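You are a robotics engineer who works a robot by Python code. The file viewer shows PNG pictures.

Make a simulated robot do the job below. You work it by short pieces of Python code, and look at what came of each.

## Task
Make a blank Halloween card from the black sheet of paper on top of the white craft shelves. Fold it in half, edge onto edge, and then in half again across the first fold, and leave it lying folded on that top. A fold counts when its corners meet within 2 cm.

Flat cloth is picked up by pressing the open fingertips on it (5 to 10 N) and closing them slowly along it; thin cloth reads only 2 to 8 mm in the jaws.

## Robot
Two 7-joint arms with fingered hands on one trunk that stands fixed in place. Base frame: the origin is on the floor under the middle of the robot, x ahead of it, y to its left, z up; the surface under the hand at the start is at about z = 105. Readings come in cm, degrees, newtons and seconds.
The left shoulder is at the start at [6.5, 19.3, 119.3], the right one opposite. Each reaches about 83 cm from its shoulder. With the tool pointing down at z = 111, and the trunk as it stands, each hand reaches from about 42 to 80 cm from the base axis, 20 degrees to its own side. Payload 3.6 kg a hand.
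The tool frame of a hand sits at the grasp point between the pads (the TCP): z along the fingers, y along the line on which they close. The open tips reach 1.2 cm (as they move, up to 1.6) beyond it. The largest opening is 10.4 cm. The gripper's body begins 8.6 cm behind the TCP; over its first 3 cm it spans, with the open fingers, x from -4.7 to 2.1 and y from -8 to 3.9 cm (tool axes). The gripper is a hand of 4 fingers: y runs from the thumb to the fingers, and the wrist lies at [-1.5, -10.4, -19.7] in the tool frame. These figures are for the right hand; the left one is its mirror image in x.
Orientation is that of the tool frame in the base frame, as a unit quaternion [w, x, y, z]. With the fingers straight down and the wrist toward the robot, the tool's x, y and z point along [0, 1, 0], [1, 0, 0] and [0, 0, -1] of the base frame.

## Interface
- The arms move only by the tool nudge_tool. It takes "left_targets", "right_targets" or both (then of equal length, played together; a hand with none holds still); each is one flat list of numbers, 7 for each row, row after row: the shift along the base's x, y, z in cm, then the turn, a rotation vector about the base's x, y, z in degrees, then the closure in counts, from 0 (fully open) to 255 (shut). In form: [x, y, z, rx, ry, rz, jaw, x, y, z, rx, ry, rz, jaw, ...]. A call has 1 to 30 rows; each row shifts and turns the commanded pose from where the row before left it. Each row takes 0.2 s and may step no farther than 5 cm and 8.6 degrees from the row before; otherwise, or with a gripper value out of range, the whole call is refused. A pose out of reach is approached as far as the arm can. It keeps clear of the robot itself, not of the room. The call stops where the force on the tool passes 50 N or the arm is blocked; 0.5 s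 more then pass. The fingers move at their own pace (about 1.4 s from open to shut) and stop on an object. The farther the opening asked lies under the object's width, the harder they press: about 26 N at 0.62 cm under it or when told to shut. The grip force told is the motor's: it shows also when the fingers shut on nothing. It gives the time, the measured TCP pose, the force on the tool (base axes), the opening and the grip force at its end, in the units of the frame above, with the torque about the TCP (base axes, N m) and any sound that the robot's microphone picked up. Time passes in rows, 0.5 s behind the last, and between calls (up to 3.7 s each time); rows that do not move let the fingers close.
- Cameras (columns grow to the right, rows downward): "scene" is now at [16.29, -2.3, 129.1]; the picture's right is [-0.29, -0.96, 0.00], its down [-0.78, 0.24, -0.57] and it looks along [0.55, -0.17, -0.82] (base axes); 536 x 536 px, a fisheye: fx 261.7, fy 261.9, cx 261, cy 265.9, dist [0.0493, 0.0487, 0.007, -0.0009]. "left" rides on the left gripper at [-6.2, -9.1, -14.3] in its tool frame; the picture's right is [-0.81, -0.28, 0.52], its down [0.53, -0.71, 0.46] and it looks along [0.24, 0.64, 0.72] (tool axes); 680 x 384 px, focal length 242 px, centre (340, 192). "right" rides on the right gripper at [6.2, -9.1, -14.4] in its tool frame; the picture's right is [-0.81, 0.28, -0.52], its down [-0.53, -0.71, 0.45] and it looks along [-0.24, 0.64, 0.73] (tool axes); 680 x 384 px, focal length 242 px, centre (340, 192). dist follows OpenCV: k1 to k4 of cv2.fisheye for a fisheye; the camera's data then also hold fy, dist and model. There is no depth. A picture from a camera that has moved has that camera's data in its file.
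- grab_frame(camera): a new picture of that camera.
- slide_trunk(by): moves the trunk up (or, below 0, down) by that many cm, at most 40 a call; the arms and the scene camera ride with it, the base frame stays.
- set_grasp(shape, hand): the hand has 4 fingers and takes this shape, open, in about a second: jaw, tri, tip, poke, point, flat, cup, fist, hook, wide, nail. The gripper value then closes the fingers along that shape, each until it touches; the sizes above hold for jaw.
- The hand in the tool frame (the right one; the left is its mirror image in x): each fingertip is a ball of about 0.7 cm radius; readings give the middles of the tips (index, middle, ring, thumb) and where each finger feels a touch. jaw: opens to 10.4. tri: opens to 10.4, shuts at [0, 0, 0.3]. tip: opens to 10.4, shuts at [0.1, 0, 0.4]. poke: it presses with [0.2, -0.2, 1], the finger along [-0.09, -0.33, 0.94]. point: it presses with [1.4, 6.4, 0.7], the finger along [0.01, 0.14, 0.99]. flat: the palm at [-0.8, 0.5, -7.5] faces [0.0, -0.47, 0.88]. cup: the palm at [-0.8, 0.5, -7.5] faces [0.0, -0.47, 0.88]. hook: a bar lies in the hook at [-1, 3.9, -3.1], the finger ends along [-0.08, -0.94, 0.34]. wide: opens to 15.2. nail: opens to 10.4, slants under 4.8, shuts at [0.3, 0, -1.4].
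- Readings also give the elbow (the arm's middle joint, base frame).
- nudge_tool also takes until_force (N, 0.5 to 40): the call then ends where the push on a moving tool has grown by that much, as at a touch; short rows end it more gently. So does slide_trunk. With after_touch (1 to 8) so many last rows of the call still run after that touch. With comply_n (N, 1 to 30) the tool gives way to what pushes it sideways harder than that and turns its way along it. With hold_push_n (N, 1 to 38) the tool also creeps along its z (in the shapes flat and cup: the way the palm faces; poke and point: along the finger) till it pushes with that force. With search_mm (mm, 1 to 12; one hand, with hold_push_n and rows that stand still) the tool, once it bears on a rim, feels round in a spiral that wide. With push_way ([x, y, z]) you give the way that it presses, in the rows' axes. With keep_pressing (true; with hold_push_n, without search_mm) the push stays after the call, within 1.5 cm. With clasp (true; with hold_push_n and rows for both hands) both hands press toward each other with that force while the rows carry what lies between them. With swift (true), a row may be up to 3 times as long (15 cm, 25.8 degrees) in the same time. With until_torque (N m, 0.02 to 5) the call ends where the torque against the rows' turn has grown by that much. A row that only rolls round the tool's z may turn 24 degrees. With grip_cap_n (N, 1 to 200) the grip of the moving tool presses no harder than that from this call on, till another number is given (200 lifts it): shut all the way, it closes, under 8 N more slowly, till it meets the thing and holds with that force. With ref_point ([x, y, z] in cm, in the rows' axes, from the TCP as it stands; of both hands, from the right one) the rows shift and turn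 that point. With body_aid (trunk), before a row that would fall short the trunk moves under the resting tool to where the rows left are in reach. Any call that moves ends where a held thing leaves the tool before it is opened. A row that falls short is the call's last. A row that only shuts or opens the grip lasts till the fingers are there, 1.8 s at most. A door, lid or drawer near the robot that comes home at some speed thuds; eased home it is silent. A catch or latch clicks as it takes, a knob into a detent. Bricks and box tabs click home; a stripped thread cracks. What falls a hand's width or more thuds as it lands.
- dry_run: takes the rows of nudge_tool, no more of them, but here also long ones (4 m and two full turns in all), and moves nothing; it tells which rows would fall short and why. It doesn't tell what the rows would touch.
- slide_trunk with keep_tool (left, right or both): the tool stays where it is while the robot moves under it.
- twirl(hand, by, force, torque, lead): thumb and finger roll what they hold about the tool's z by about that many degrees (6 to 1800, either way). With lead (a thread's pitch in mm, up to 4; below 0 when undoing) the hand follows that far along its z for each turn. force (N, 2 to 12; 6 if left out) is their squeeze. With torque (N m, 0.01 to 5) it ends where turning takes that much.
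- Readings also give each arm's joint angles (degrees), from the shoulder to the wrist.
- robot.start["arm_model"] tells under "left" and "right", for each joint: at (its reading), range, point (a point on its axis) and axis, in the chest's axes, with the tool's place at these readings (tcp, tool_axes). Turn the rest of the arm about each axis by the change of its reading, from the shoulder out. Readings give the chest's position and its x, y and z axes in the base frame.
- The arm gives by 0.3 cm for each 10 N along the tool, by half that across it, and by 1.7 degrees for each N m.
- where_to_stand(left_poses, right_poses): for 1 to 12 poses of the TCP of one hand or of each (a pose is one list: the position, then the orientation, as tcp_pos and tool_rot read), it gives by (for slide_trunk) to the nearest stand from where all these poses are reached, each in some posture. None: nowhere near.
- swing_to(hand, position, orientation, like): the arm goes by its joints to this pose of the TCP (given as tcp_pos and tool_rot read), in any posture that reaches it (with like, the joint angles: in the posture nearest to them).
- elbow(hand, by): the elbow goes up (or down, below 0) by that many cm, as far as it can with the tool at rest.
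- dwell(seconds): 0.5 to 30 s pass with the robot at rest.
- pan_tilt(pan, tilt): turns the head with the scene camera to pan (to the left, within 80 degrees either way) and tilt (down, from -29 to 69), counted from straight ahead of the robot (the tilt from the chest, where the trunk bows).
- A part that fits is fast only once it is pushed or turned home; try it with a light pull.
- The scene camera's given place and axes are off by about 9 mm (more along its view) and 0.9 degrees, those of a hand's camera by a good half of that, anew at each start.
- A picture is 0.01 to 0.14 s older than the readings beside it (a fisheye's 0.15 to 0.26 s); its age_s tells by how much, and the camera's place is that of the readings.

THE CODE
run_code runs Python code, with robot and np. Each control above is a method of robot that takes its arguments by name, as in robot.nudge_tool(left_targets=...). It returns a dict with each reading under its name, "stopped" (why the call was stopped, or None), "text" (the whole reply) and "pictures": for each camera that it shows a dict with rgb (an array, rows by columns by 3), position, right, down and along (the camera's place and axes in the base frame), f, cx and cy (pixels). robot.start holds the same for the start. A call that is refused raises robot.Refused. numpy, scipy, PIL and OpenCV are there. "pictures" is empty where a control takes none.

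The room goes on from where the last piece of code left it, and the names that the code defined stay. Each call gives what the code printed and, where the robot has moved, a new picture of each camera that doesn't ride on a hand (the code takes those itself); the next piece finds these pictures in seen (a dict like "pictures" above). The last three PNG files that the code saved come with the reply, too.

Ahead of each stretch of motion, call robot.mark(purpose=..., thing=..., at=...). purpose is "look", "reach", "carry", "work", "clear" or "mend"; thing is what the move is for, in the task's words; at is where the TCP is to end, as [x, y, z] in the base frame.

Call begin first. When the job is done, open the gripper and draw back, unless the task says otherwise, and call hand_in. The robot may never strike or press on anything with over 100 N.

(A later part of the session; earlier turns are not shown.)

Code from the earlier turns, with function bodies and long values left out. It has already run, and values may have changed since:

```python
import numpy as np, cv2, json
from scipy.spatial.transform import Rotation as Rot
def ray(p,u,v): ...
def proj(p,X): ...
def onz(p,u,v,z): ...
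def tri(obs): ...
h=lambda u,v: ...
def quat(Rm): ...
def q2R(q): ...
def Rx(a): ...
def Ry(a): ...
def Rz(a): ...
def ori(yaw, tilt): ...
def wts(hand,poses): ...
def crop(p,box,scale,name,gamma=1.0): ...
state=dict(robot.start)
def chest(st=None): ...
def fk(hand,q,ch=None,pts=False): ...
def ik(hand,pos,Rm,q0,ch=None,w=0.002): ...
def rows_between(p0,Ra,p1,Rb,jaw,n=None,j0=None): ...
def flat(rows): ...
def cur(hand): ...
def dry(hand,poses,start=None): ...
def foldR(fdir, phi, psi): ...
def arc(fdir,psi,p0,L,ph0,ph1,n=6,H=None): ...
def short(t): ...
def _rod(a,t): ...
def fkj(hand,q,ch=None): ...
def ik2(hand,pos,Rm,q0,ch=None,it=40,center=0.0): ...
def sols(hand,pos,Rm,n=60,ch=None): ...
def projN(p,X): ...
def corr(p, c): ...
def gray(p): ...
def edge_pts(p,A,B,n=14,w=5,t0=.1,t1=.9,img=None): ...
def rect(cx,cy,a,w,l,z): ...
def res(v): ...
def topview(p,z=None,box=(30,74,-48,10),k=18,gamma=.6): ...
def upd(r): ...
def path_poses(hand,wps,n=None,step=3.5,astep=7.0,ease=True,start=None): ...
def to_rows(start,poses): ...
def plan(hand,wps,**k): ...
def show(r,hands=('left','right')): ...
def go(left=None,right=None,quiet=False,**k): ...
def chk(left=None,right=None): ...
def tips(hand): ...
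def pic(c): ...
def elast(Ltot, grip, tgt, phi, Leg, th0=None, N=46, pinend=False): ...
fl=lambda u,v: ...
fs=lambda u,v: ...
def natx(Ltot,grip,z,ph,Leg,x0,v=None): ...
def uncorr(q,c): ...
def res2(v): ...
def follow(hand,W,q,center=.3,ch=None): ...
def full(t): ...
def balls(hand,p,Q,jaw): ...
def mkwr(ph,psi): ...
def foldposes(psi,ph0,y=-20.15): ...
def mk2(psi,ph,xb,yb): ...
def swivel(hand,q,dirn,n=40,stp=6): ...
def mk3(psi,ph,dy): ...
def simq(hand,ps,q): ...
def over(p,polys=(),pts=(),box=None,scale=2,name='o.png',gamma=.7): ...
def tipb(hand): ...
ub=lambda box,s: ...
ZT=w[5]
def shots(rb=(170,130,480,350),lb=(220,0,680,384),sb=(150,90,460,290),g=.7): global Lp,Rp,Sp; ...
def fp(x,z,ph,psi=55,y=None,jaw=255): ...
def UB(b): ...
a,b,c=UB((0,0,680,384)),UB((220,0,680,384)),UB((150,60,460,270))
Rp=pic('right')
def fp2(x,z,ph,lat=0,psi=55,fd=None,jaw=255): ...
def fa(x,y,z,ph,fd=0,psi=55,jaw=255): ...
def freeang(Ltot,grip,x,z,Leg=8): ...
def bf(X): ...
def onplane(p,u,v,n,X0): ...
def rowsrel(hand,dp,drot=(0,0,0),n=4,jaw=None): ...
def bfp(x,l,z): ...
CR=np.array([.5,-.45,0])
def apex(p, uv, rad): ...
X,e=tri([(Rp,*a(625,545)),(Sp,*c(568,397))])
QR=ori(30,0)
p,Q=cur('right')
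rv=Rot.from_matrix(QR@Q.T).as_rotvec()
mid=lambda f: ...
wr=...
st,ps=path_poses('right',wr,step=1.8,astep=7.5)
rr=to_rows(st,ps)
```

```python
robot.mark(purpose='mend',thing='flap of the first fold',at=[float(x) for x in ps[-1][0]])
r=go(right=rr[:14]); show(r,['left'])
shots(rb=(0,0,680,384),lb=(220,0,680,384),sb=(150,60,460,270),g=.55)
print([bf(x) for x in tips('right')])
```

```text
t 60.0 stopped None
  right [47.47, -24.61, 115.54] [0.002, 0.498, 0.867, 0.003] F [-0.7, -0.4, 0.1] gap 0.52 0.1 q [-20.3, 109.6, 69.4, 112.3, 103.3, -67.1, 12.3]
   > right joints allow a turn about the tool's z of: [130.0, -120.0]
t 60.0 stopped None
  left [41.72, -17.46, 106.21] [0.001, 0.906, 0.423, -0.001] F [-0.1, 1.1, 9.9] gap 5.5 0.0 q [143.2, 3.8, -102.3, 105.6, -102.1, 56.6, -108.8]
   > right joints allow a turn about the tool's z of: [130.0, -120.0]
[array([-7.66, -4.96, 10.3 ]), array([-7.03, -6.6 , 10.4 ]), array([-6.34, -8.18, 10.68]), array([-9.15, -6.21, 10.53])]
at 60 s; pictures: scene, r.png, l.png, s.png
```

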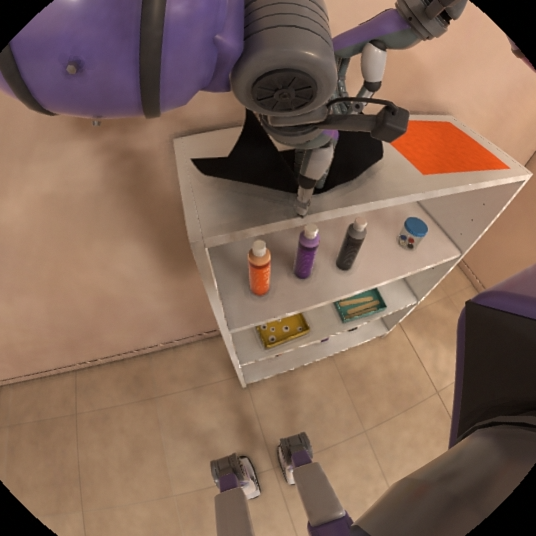

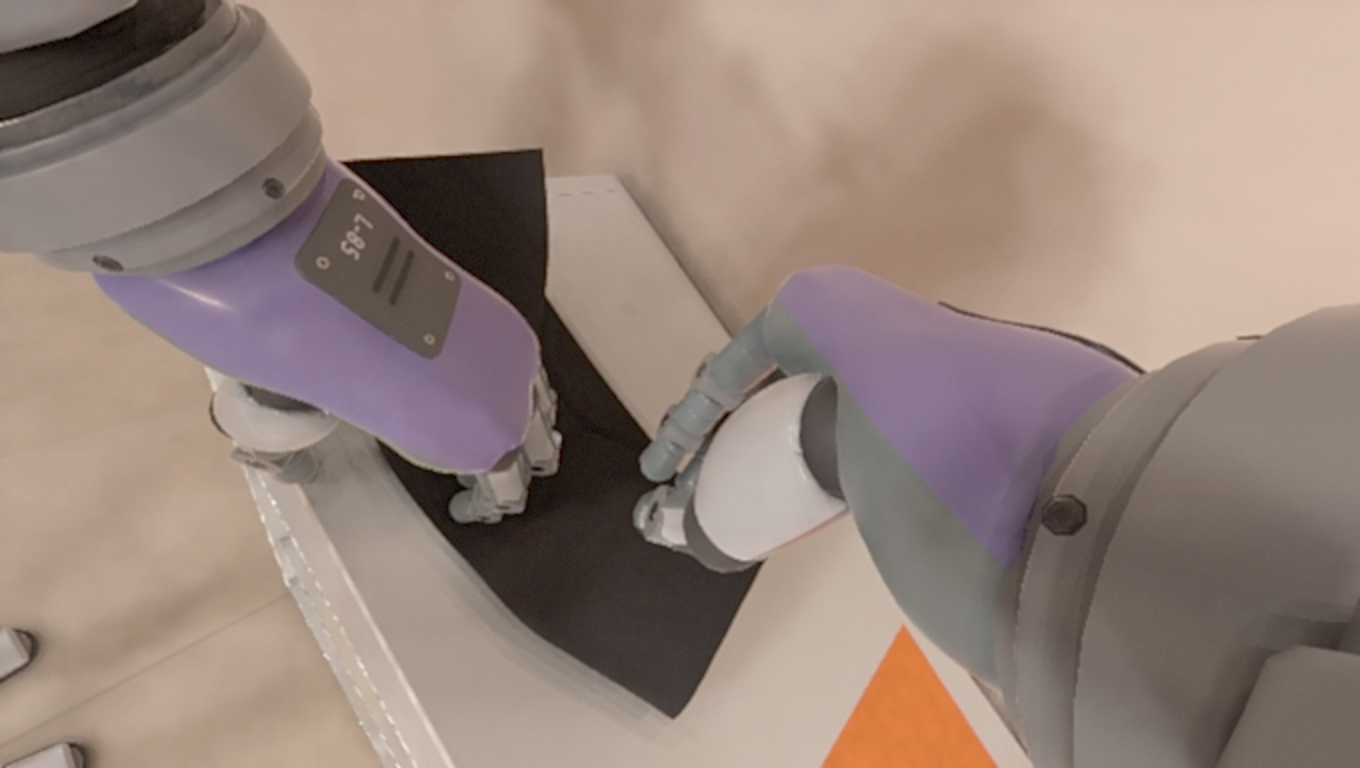

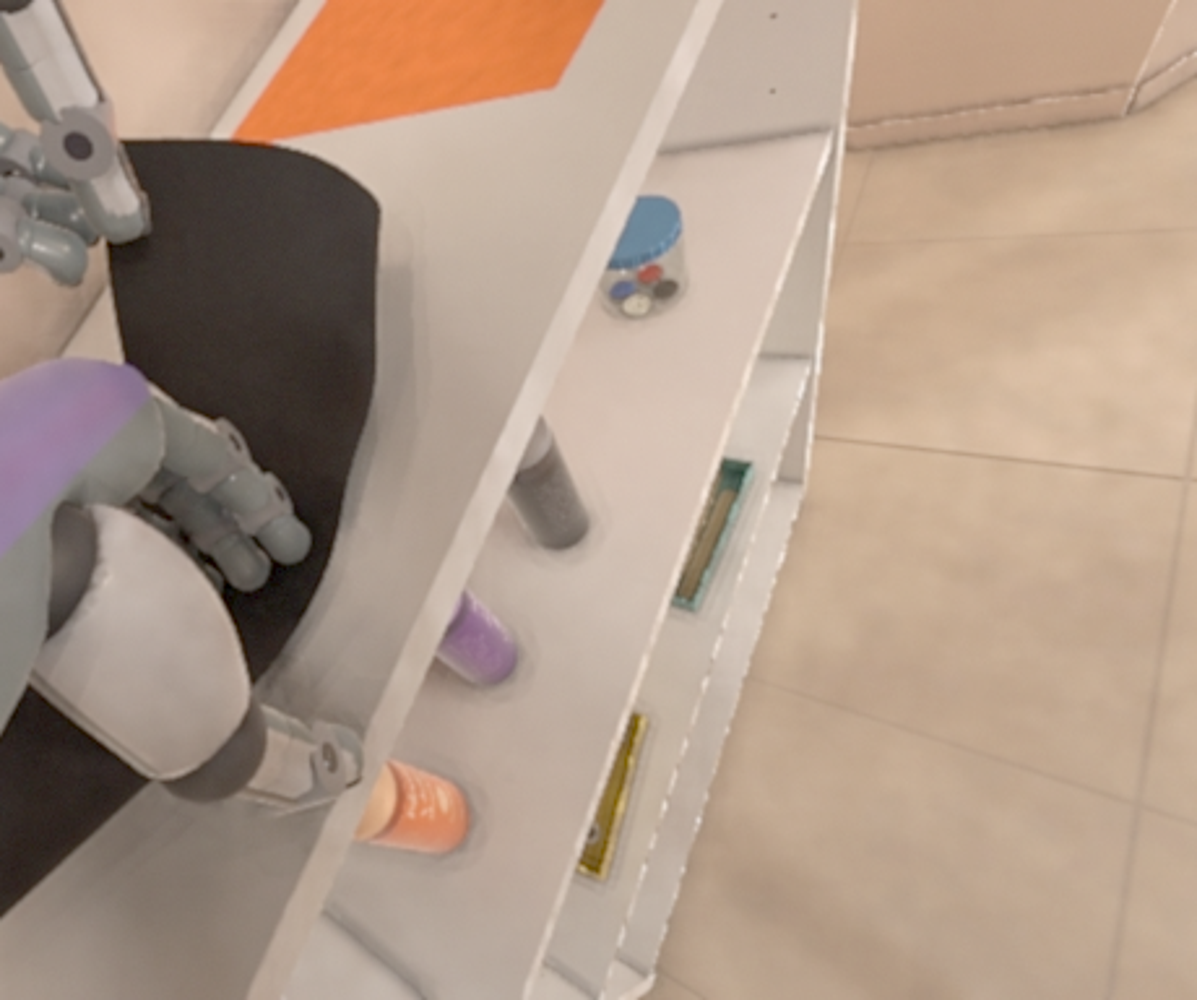

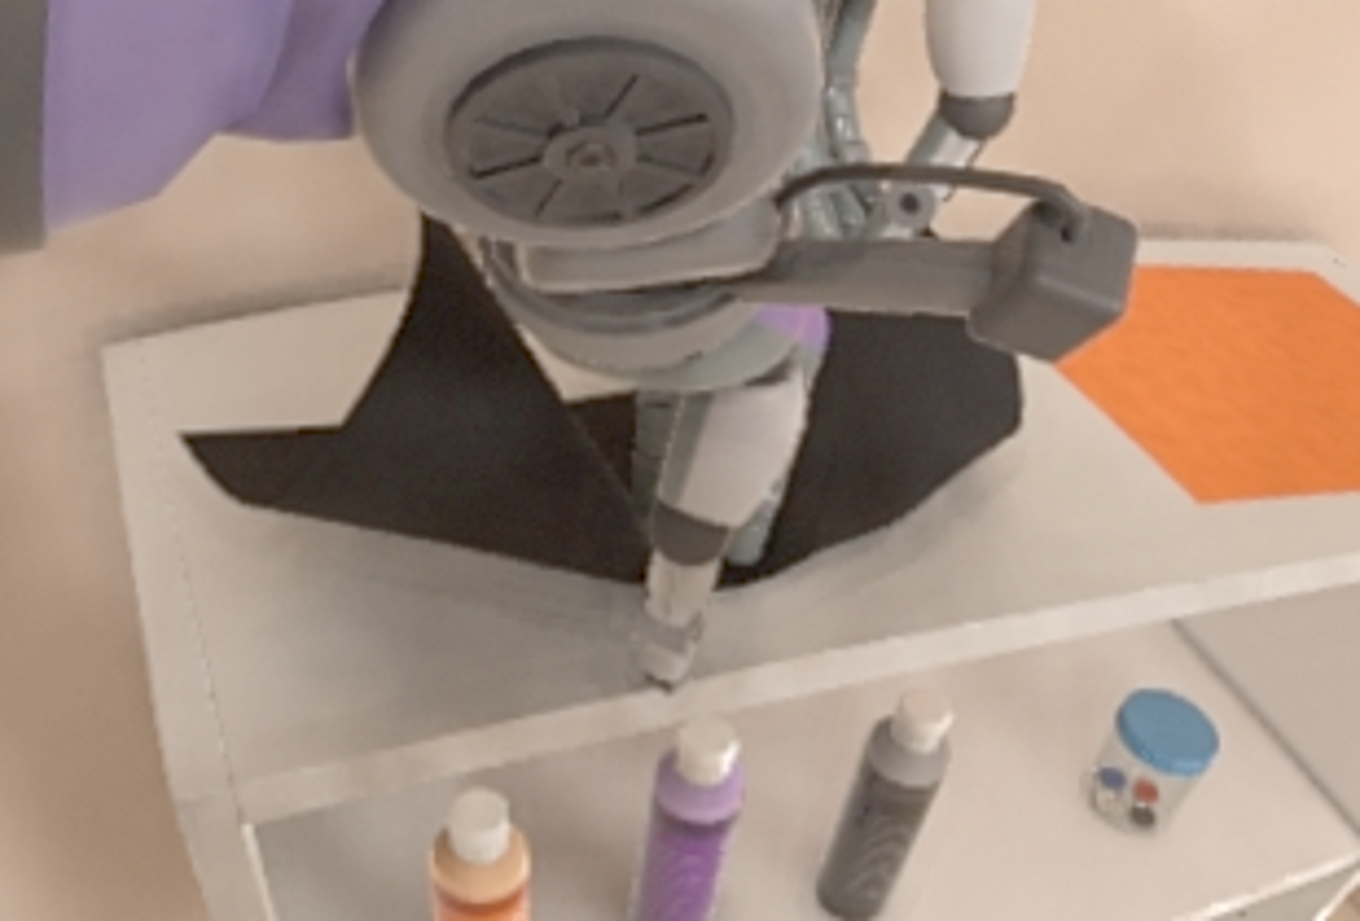

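```python
st,ps=path_poses('right',[(bfp(-7.5,-6.0,7.5),QR,245),(bfp(-6.4,-6.9,4.4),QR,245),(bfp(-5.8,-7.5,1.9),QR,245)],n=9)
r=go(right=to_rows(st,ps),until_force=10)
r=go(right=[[0,0,0,0,0,0,245]]*4,hold_push_n=5,keep_pressing=True); show(r,['left'])
print([l for l in r['text'].split('\n') if 'touch' in l or 'pressing' in l]); print([bf(x) for x in tips('right')])
shots(rb=(0,0,680,384),lb=(220,0,680,384),sb=(150,60,460,270),g=.55)
```

```text
t 64.2 stopped None
  right [50.28, -25.89, 106.71] [-0.001, 0.503, 0.864, -0.002] F [-0.1, 0.1, 0.3] gap 0.52 0.0 q [-27.9, 109.1, 62.6, 111.6, 96.4, -55.7, 10.4]
   > right joints allow a turn about the tool's z of: [140.0, -130.0]
t 65.5 stopped None
  right [50.35, -25.8, 106.13] [0.0, 0.503, 0.864, -0.001] F [-0.8, -0.8, 5.0] gap 0.52 0.0 q [-28.2, 109.0, 62.2, 112.0, 95.7, -55.0, 10.8]
   > left_mean force: [0.02, 0.58, 9.99]
   > right_mean force: [0.05, -0.38, 2.34]
   > right joints allow a turn about the tool's z of: [150.0, -130.0]
t 65.5 stopped None
  left [41.69, -17.47, 106.19] [0.001, 0.906, 0.423, -0.002] F [0.6, -0.4, 8.6] gap 5.55 0.0 q [144.0, 4.0, -101.7, 105.6, -101.4, 57.0, -109.2]
   > left_mean force: [0.02, 0.58, 9.99]
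   > right_mean force: [0.05, -0.38, 2.34]
   > right joints allow a turn about the tool's z of: [150.0, -130.0]
['left_still pressing with: 10', 'right_still pressing with: 5']
[array([-5.04, -6.66,  0.89]), array([-4.42, -8.31,  0.98]), array([-3.75, -9.9 ,  1.26]), array([-6.54, -7.89,  1.13])]
at 66 s; pictures: scene, r.png, l.png, s.png
```

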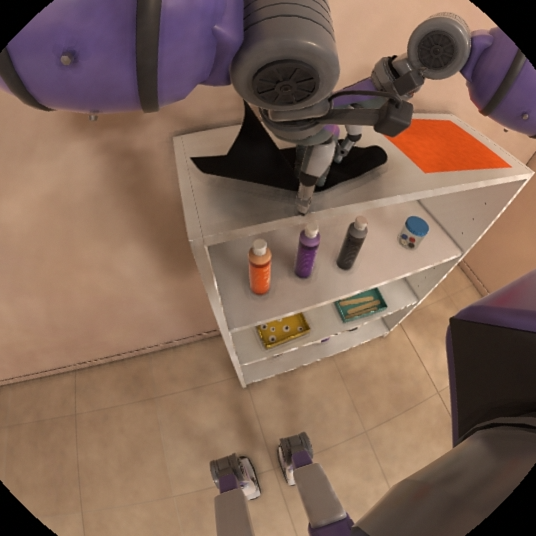

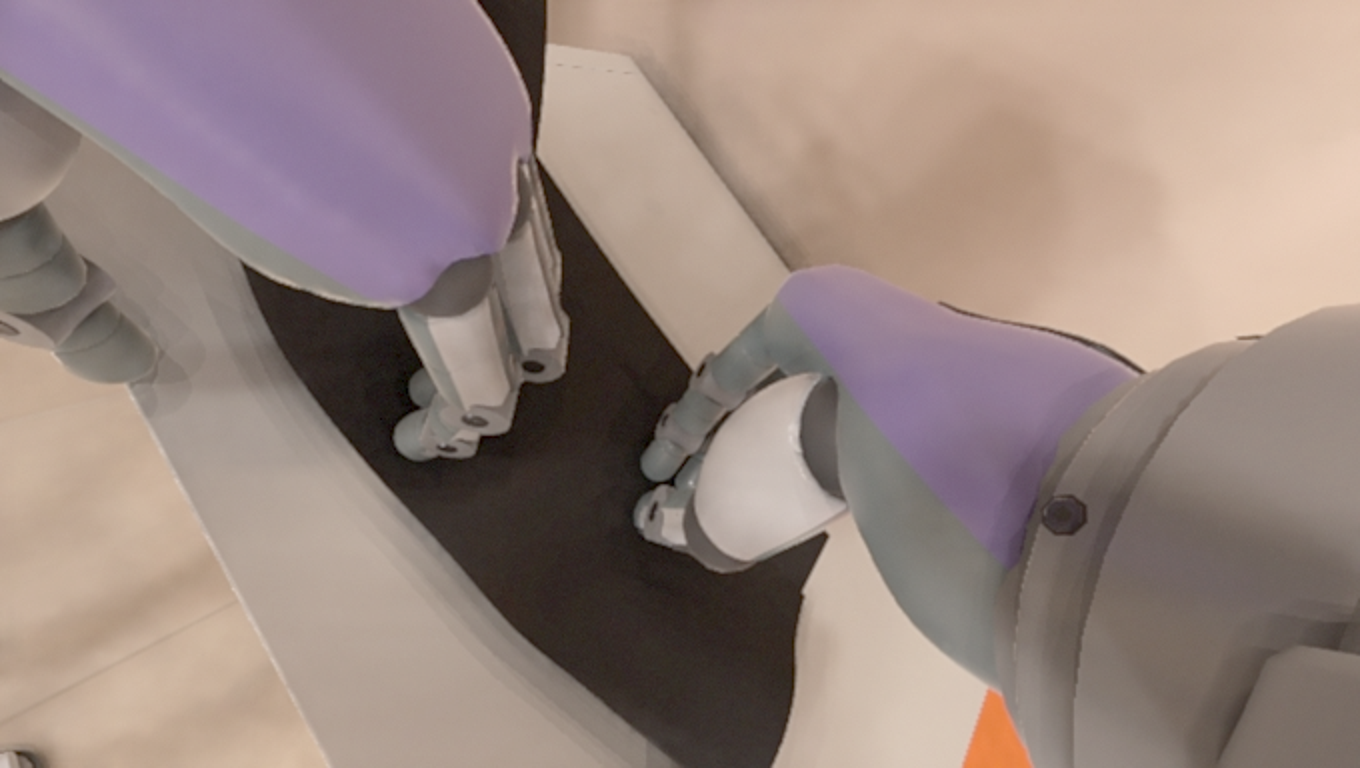

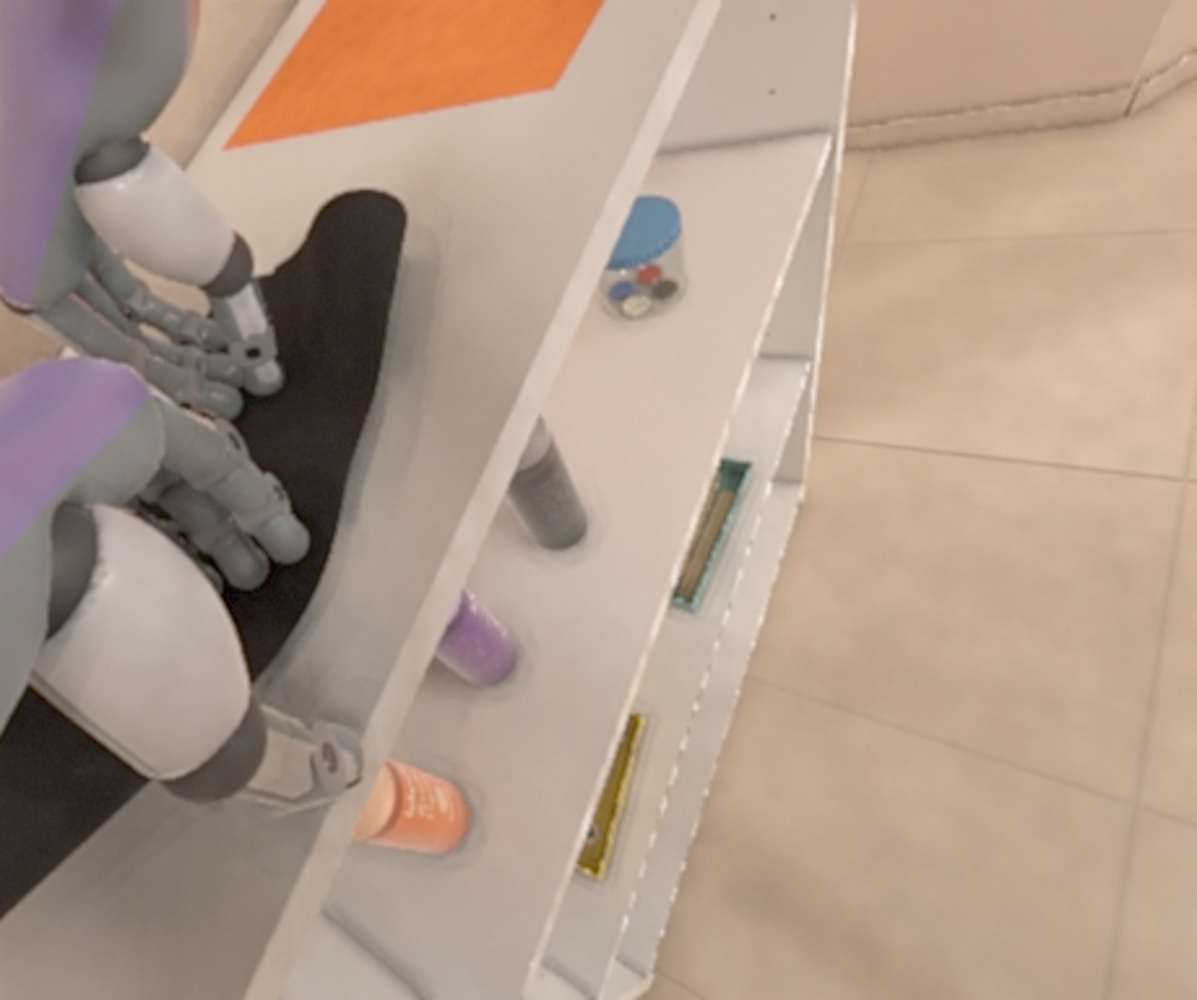

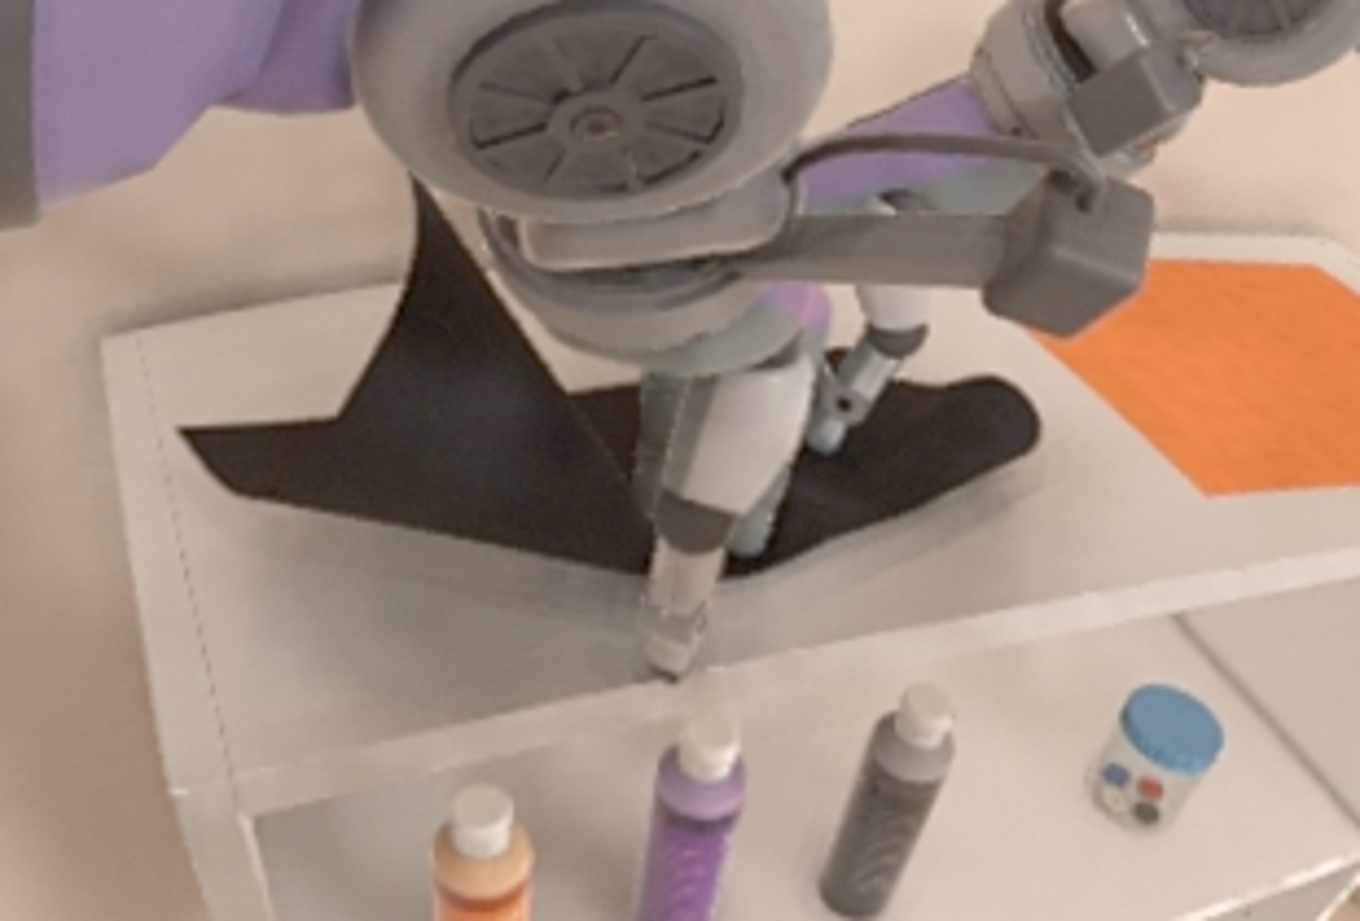

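```python
pl0,Ql0=cur('left')
robot.mark(purpose='mend',thing='first fold of the black sheet of paper',at=[float(x) for x in pl0+[0,5,8.5]])
r=go(left=plan('left',[(pl0+[0,.2,2.5],Ql0,120),(pl0+[-.3,1.5,6],Ql0,120),(pl0+[0,5,8.5],ori(-43,3),120)],n=9)); show(r,['right'])
shots(rb=(0,0,680,384),lb=(220,0,680,384),sb=(150,60,460,270),g=.5)
```

```text
t 67.9 stopped None
  left [41.57, -12.38, 114.32] [0.018, 0.917, 0.397, 0.011] F [0.5, 0.1, 0.1] gap 5.44 0.1 q [150.0, 16.2, -95.1, 110.4, -91.5, 59.5, -121.3]
   > left joints allow a turn about the tool's z of: [30.0, -20.0]
t 67.9 stopped None
  right [50.36, -25.76, 106.14] [0.0, 0.503, 0.864, 0.0] F [-1.0, -0.4, 5.5] gap 0.43 0.1 q [-28.2, 109.0, 62.2, 112.0, 95.8, -54.9, 10.8]
   > left joints allow a turn about the tool's z of: [30.0, -20.0]
at 68 s; pictures: scene, r.png, l.png, s.png
```

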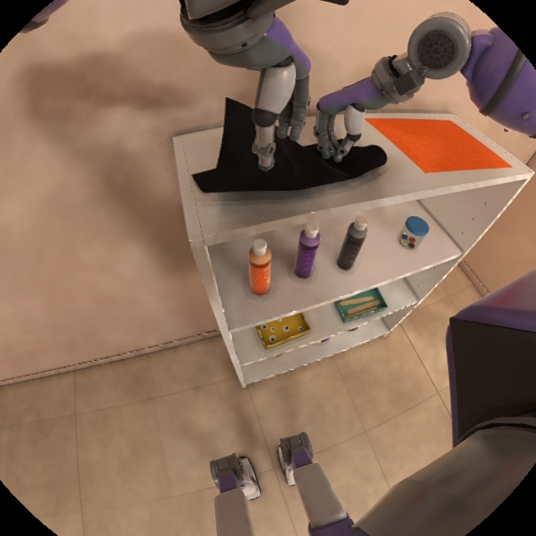

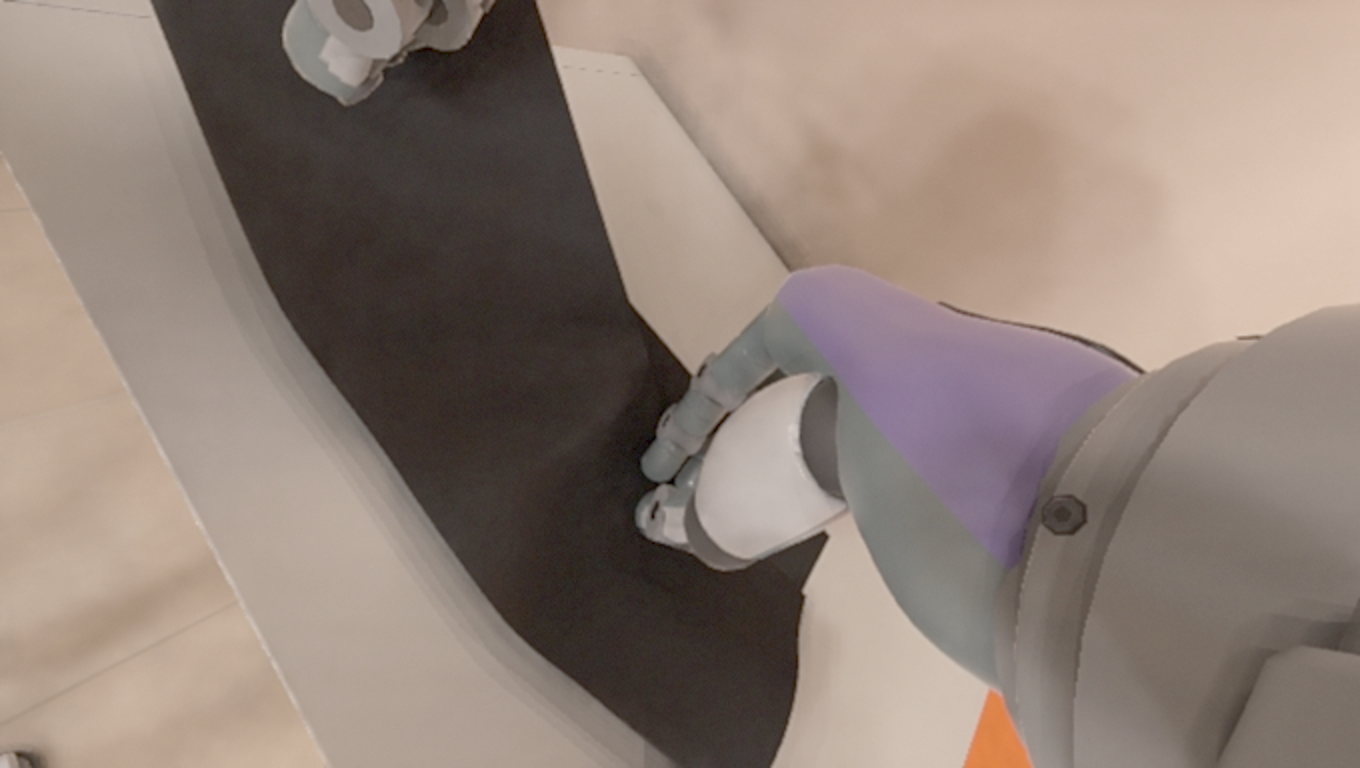

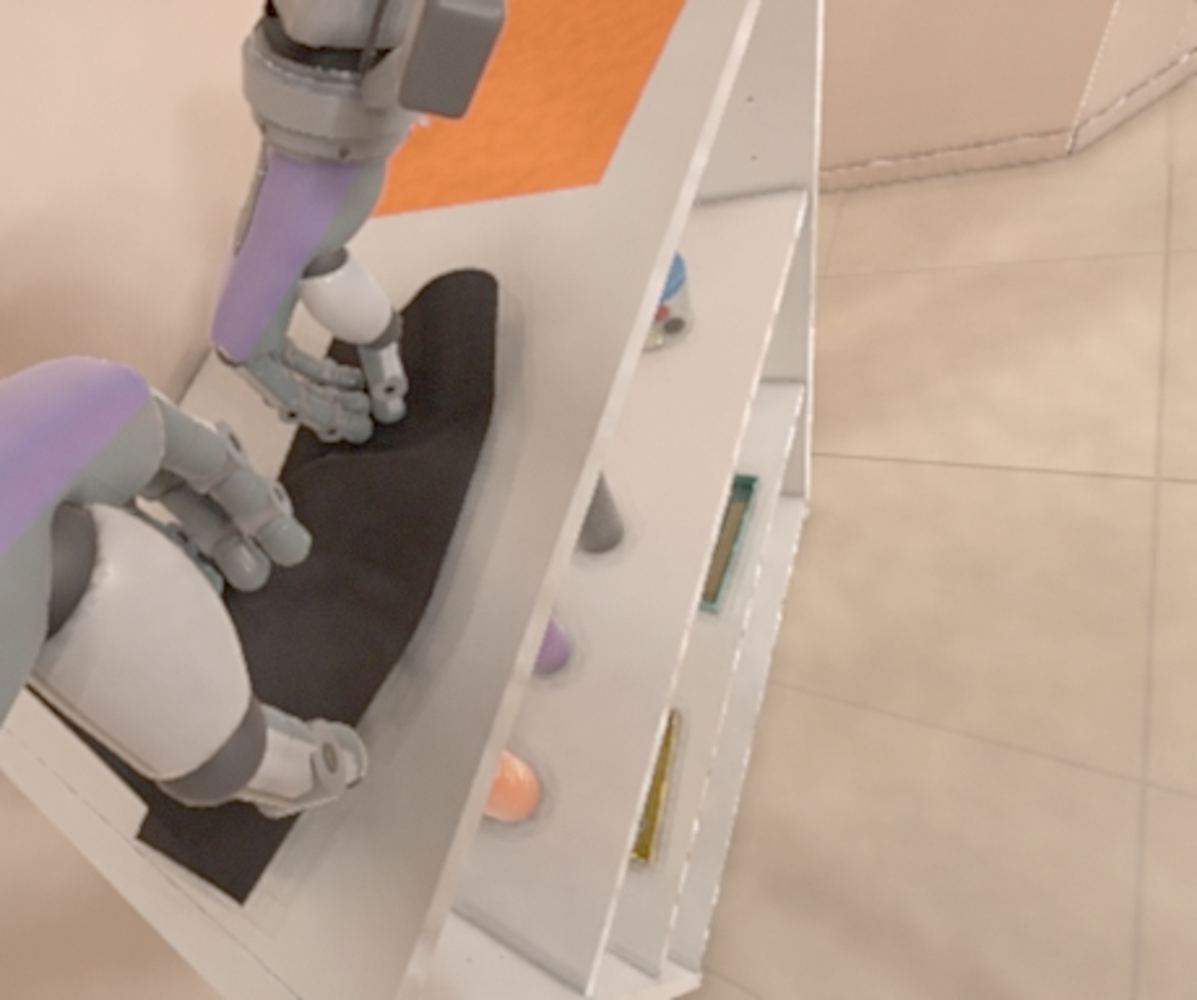

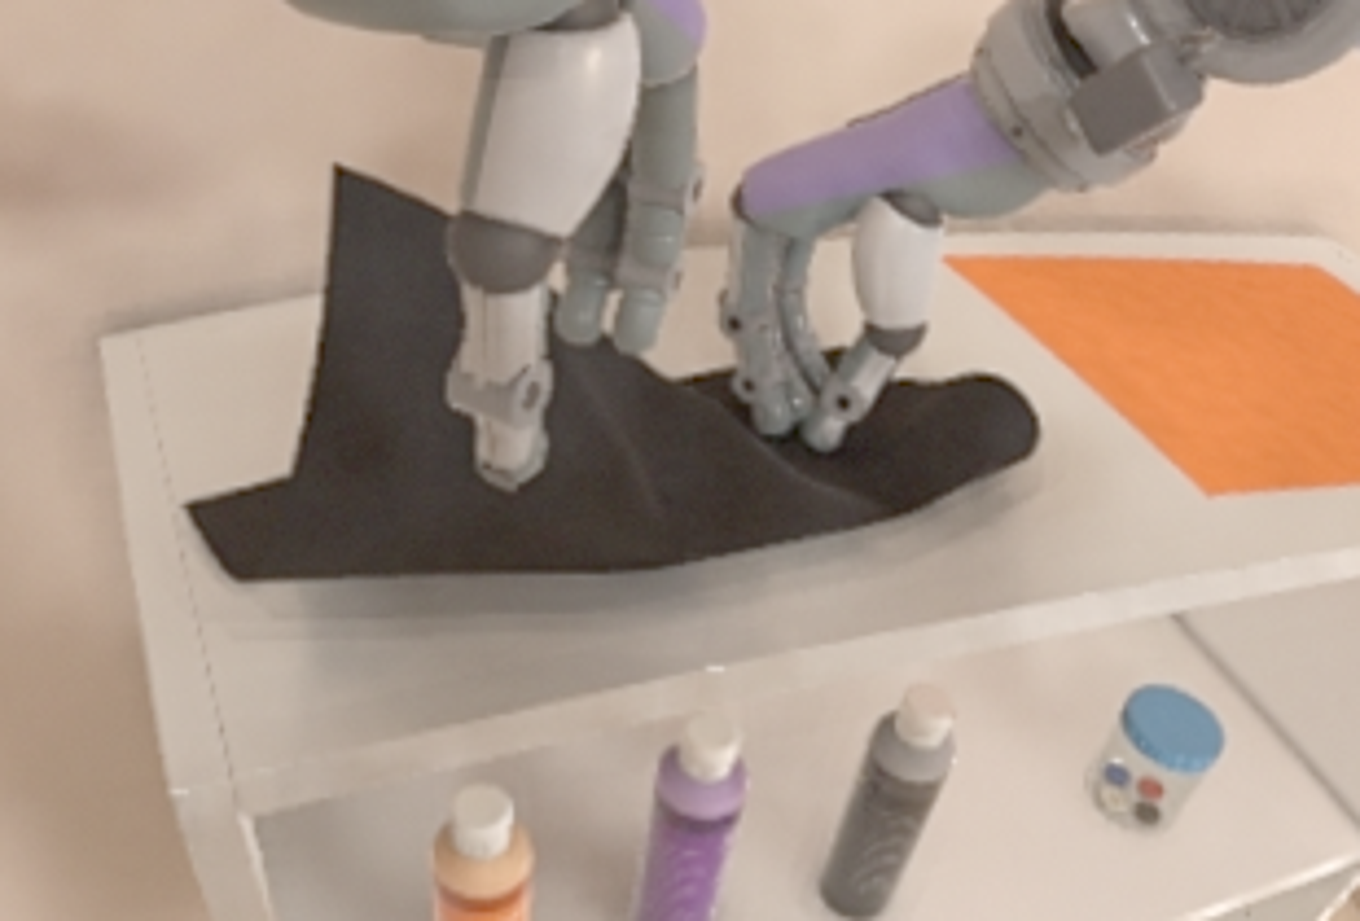

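```python
X,e=tri([(Lp,*b(137,837)),(Sp,*c(185,507))]); print('base FL',e,X,bf(X))
X,e=tri([(Lp,*b(243,903)),(Sp,*c(238,580))]); print('apex L',e,X,bf(X))
print('base FR',bf(onz(Rp,*a(828,533),ZT)),'flap R',bf(onz(Rp,*a(803,596),ZT+.3)),bf(onz(Rp,*a(803,596),ZT+1)),'far edge',bf(onz(Rp,*a(632,305),ZT)),bf(onz(Rp,*a(690,375),ZT)))
print('table R',onz(Rp,*a(631,55),ZT),onz(Rp,*a(0,150),ZT),onz(Rp,*a(330,765),ZT),onz(Rp,*a(992,688),ZT))
for z in (9,10,11,12,13): print(bf(onz(Sp,*c(336,164),ZT+z)))
for rad in (.4,.8,1.3,2):
    print(rad,'L',[tuple(map(float,apex(Lp,b(*u),rad))) for u in [(300,810),(365,712),(410,640),(450,540),(492,420),(497,300)]],'\n    S',[tuple(map(float,apex(Sp,c(*u),rad))) for u in [(300,578),(500,571),(640,569),(780,543),(900,515),(1020,465)]],'\n    R',[tuple(map(float,apex(Rp,a(*u),rad))) for u in [(155,5),(220,170),(290,320),(400,475),(515,628),(670,760)]])
crop(Rp,(60,0,460,384),2.6,'r.png',.35); crop(Sp,(180,80,410,210),5.8,'s.png',.35); crop(Lp,(220,80,430,384),3.3,'l.png',.35)
```

```text
base FL [0.08, 0.08] [ 52.97  -2.22 104.91] [ 1.25 15.15  0.14]
apex L [0.17, 0.17] [ 44.79  -3.47 107.02] [-7.02 15.4   2.25]
base FR [  0.05 -15.19   0.  ] flap R [ -3.81 -15.13   0.3 ] [ -4.34 -14.68   1.  ] far edge [ 0.64 -0.87  0.  ] [ 0.35 -5.22  0.  ]
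table R [ 69.4    0.02 104.77] [ 39.    -7.83 104.77] [ 38.91 -26.38 104.77] [ 60.51 -43.51 104.77]
[7.56 5.62 9.  ]
[ 4.72  6.7  10.  ]
[ 1.87  7.78 11.  ]
[-0.97  8.86 12.  ]
[-3.81  9.94 13.  ]
0.4 L [(-7.18, 11.8), (-9.04, 7.5), (-10.34, 4.3), (-11.18, -0.5), (-12.0, -6.9), (-10.9, -15.0)] 
    S [(-5.15, 13.0), (-8.11, 7.0), (-10.18, 2.8), (-11.09, -2.4), (-11.58, -7.8), (-10.9, -15.3)] 
    R [(-7.29, 17.5), (-9.59, 10.2), (-11.14, 4.4), (-11.83, -1.5), (-12.36, -7.1), (-11.73, -13.3)]
0.8 L [(-7.37, 11.8), (-9.21, 7.6), (-10.5, 4.3), (-11.33, -0.4), (-12.15, -6.7), (-11.06, -14.7)] 
    S [(-5.41, 13.0), (-8.36, 7.1), (-10.42, 2.9), (-11.32, -2.3), (-11.81, -7.7), (-11.13, -15.1)] 
    R [(-7.46, 17.2), (-9.72, 9.9), (-11.24, 4.2), (-11.92, -1.5), (-12.44, -7.0), (-11.83, -13.1)]
1.3 L [(-7.6, 11.8), (-9.43, 7.6), (-10.7, 4.4), (-11.52, -0.2), (-12.33, -6.5), (-11.25, -14.4)] 
    S [(-5.74, 13.1), (-8.67, 7.2), (-10.71, 3.0), (-11.61, -2.2), (-12.1, -7.5), (-11.43, -14.9)] 
    R [(-7.66, 16.8), (-9.88, 9.6), (-11.37, 4.0), (-12.03, -1.6), (-12.54, -7.0), (-11.94, -12.9)]
2 L [(-7.93, 11.8), (-9.73, 7.7), (-10.99, 4.5), (-11.79, -0.1), (-12.59, -6.2), (-11.53, -14.0)] 
    S [(-6.19, 13.1), (-9.11, 7.3), (-11.13, 3.2), (-12.02, -2.0), (-12.51, -7.2), (-11.84, -14.6)] 
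    R [(-7.94, 16.3), (-10.11, 9.2), (-11.55, 3.7), (-12.19, -1.7), (-12.68, -6.9), (-12.11, -12.7)]
at 68 s; pictures: r.png, s.png, l.png
```

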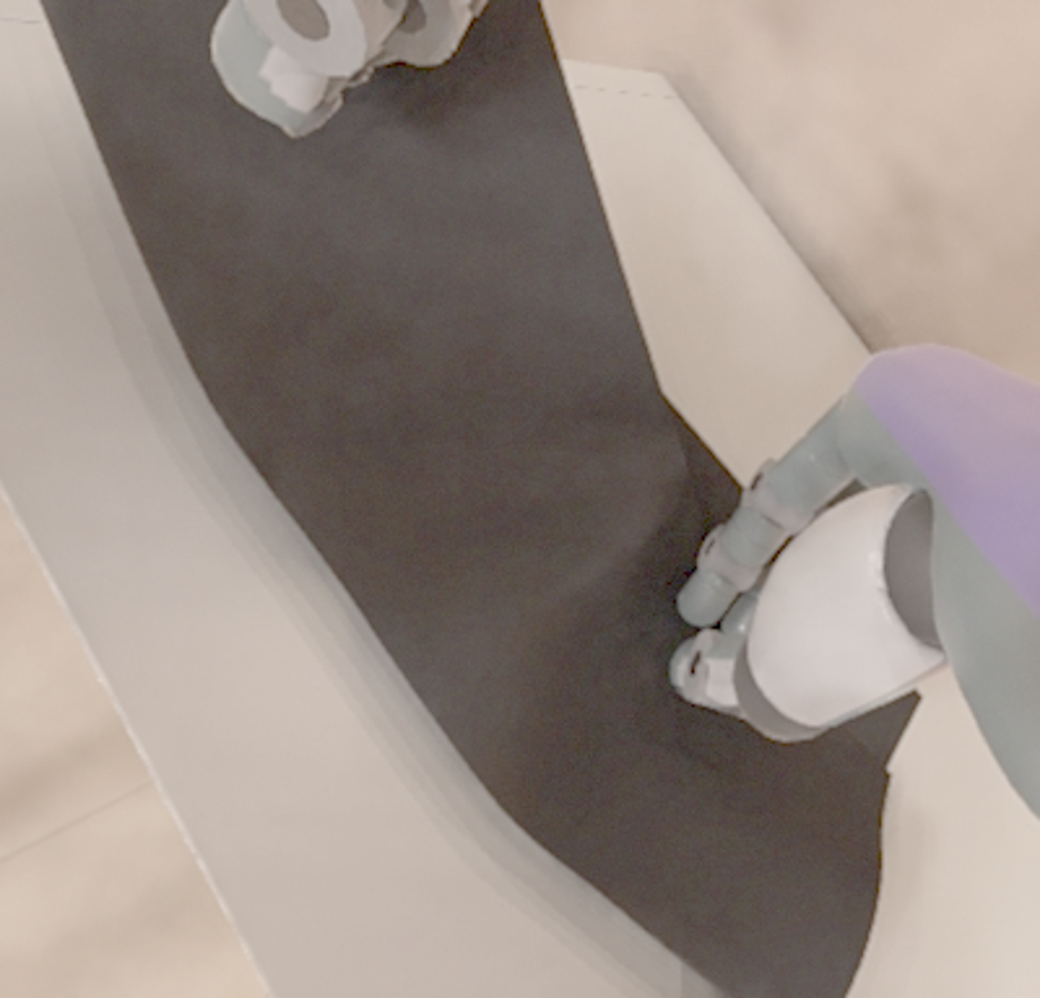

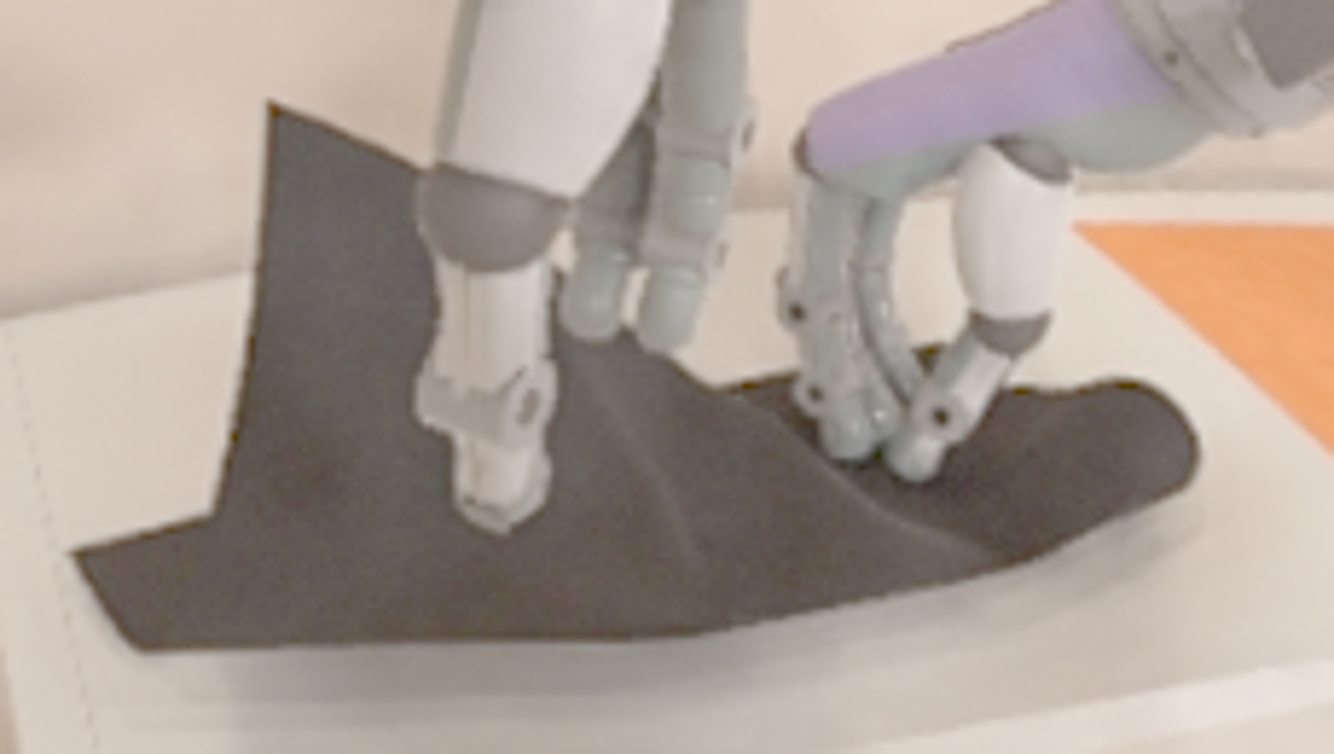

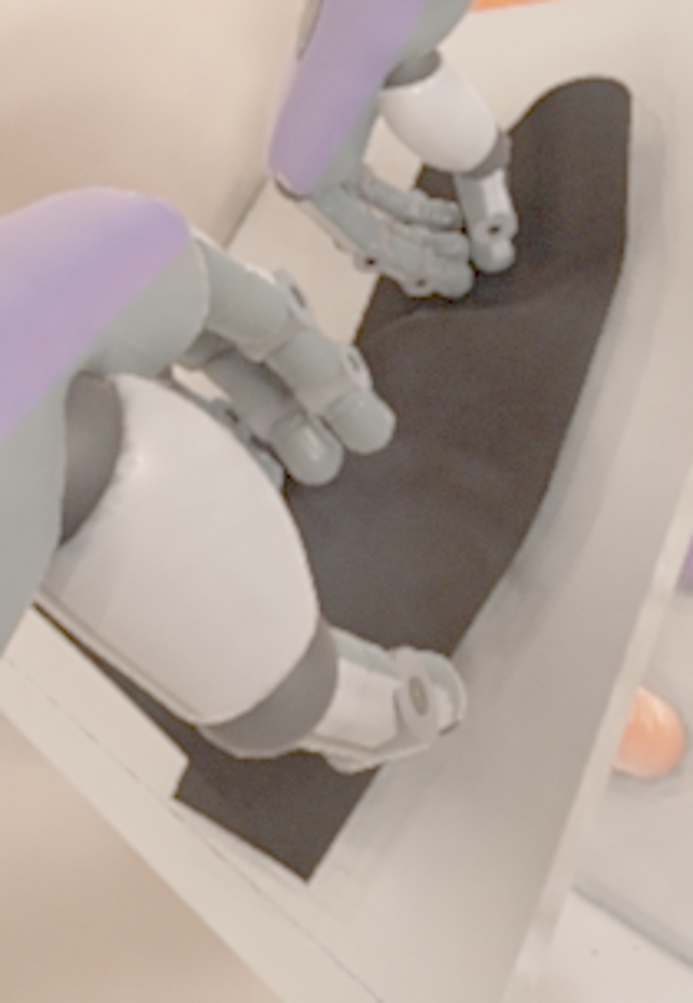

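```python
d8=Rz(8.2)@[1,0,0]
p,Q=cur('right')
robot.mark(purpose='mend',thing='flap of the first fold',at=[float(x) for x in p+d8*3.7])
r=go(right=rowsrel('right',d8*3.7,n=10),hold_push_n=6,keep_pressing=True)
shots(rb=(0,0,680,384),lb=(220,0,680,384),sb=(150,60,460,270),g=.5)
```

```text
t 70.2 stopped None
  right [53.82, -25.14, 106.23] [-0.001, 0.502, 0.865, -0.001] F [-1.1, -0.2, 5.6] gap 0.37 0.0 q [-30.6, 115.6, 62.0, 103.9, 98.8, -52.3, 7.9]
   > right joints allow a turn about the tool's z of: [130.0, -100.0]
at 70 s; pictures: scene, r.png, l.png, s.png
```

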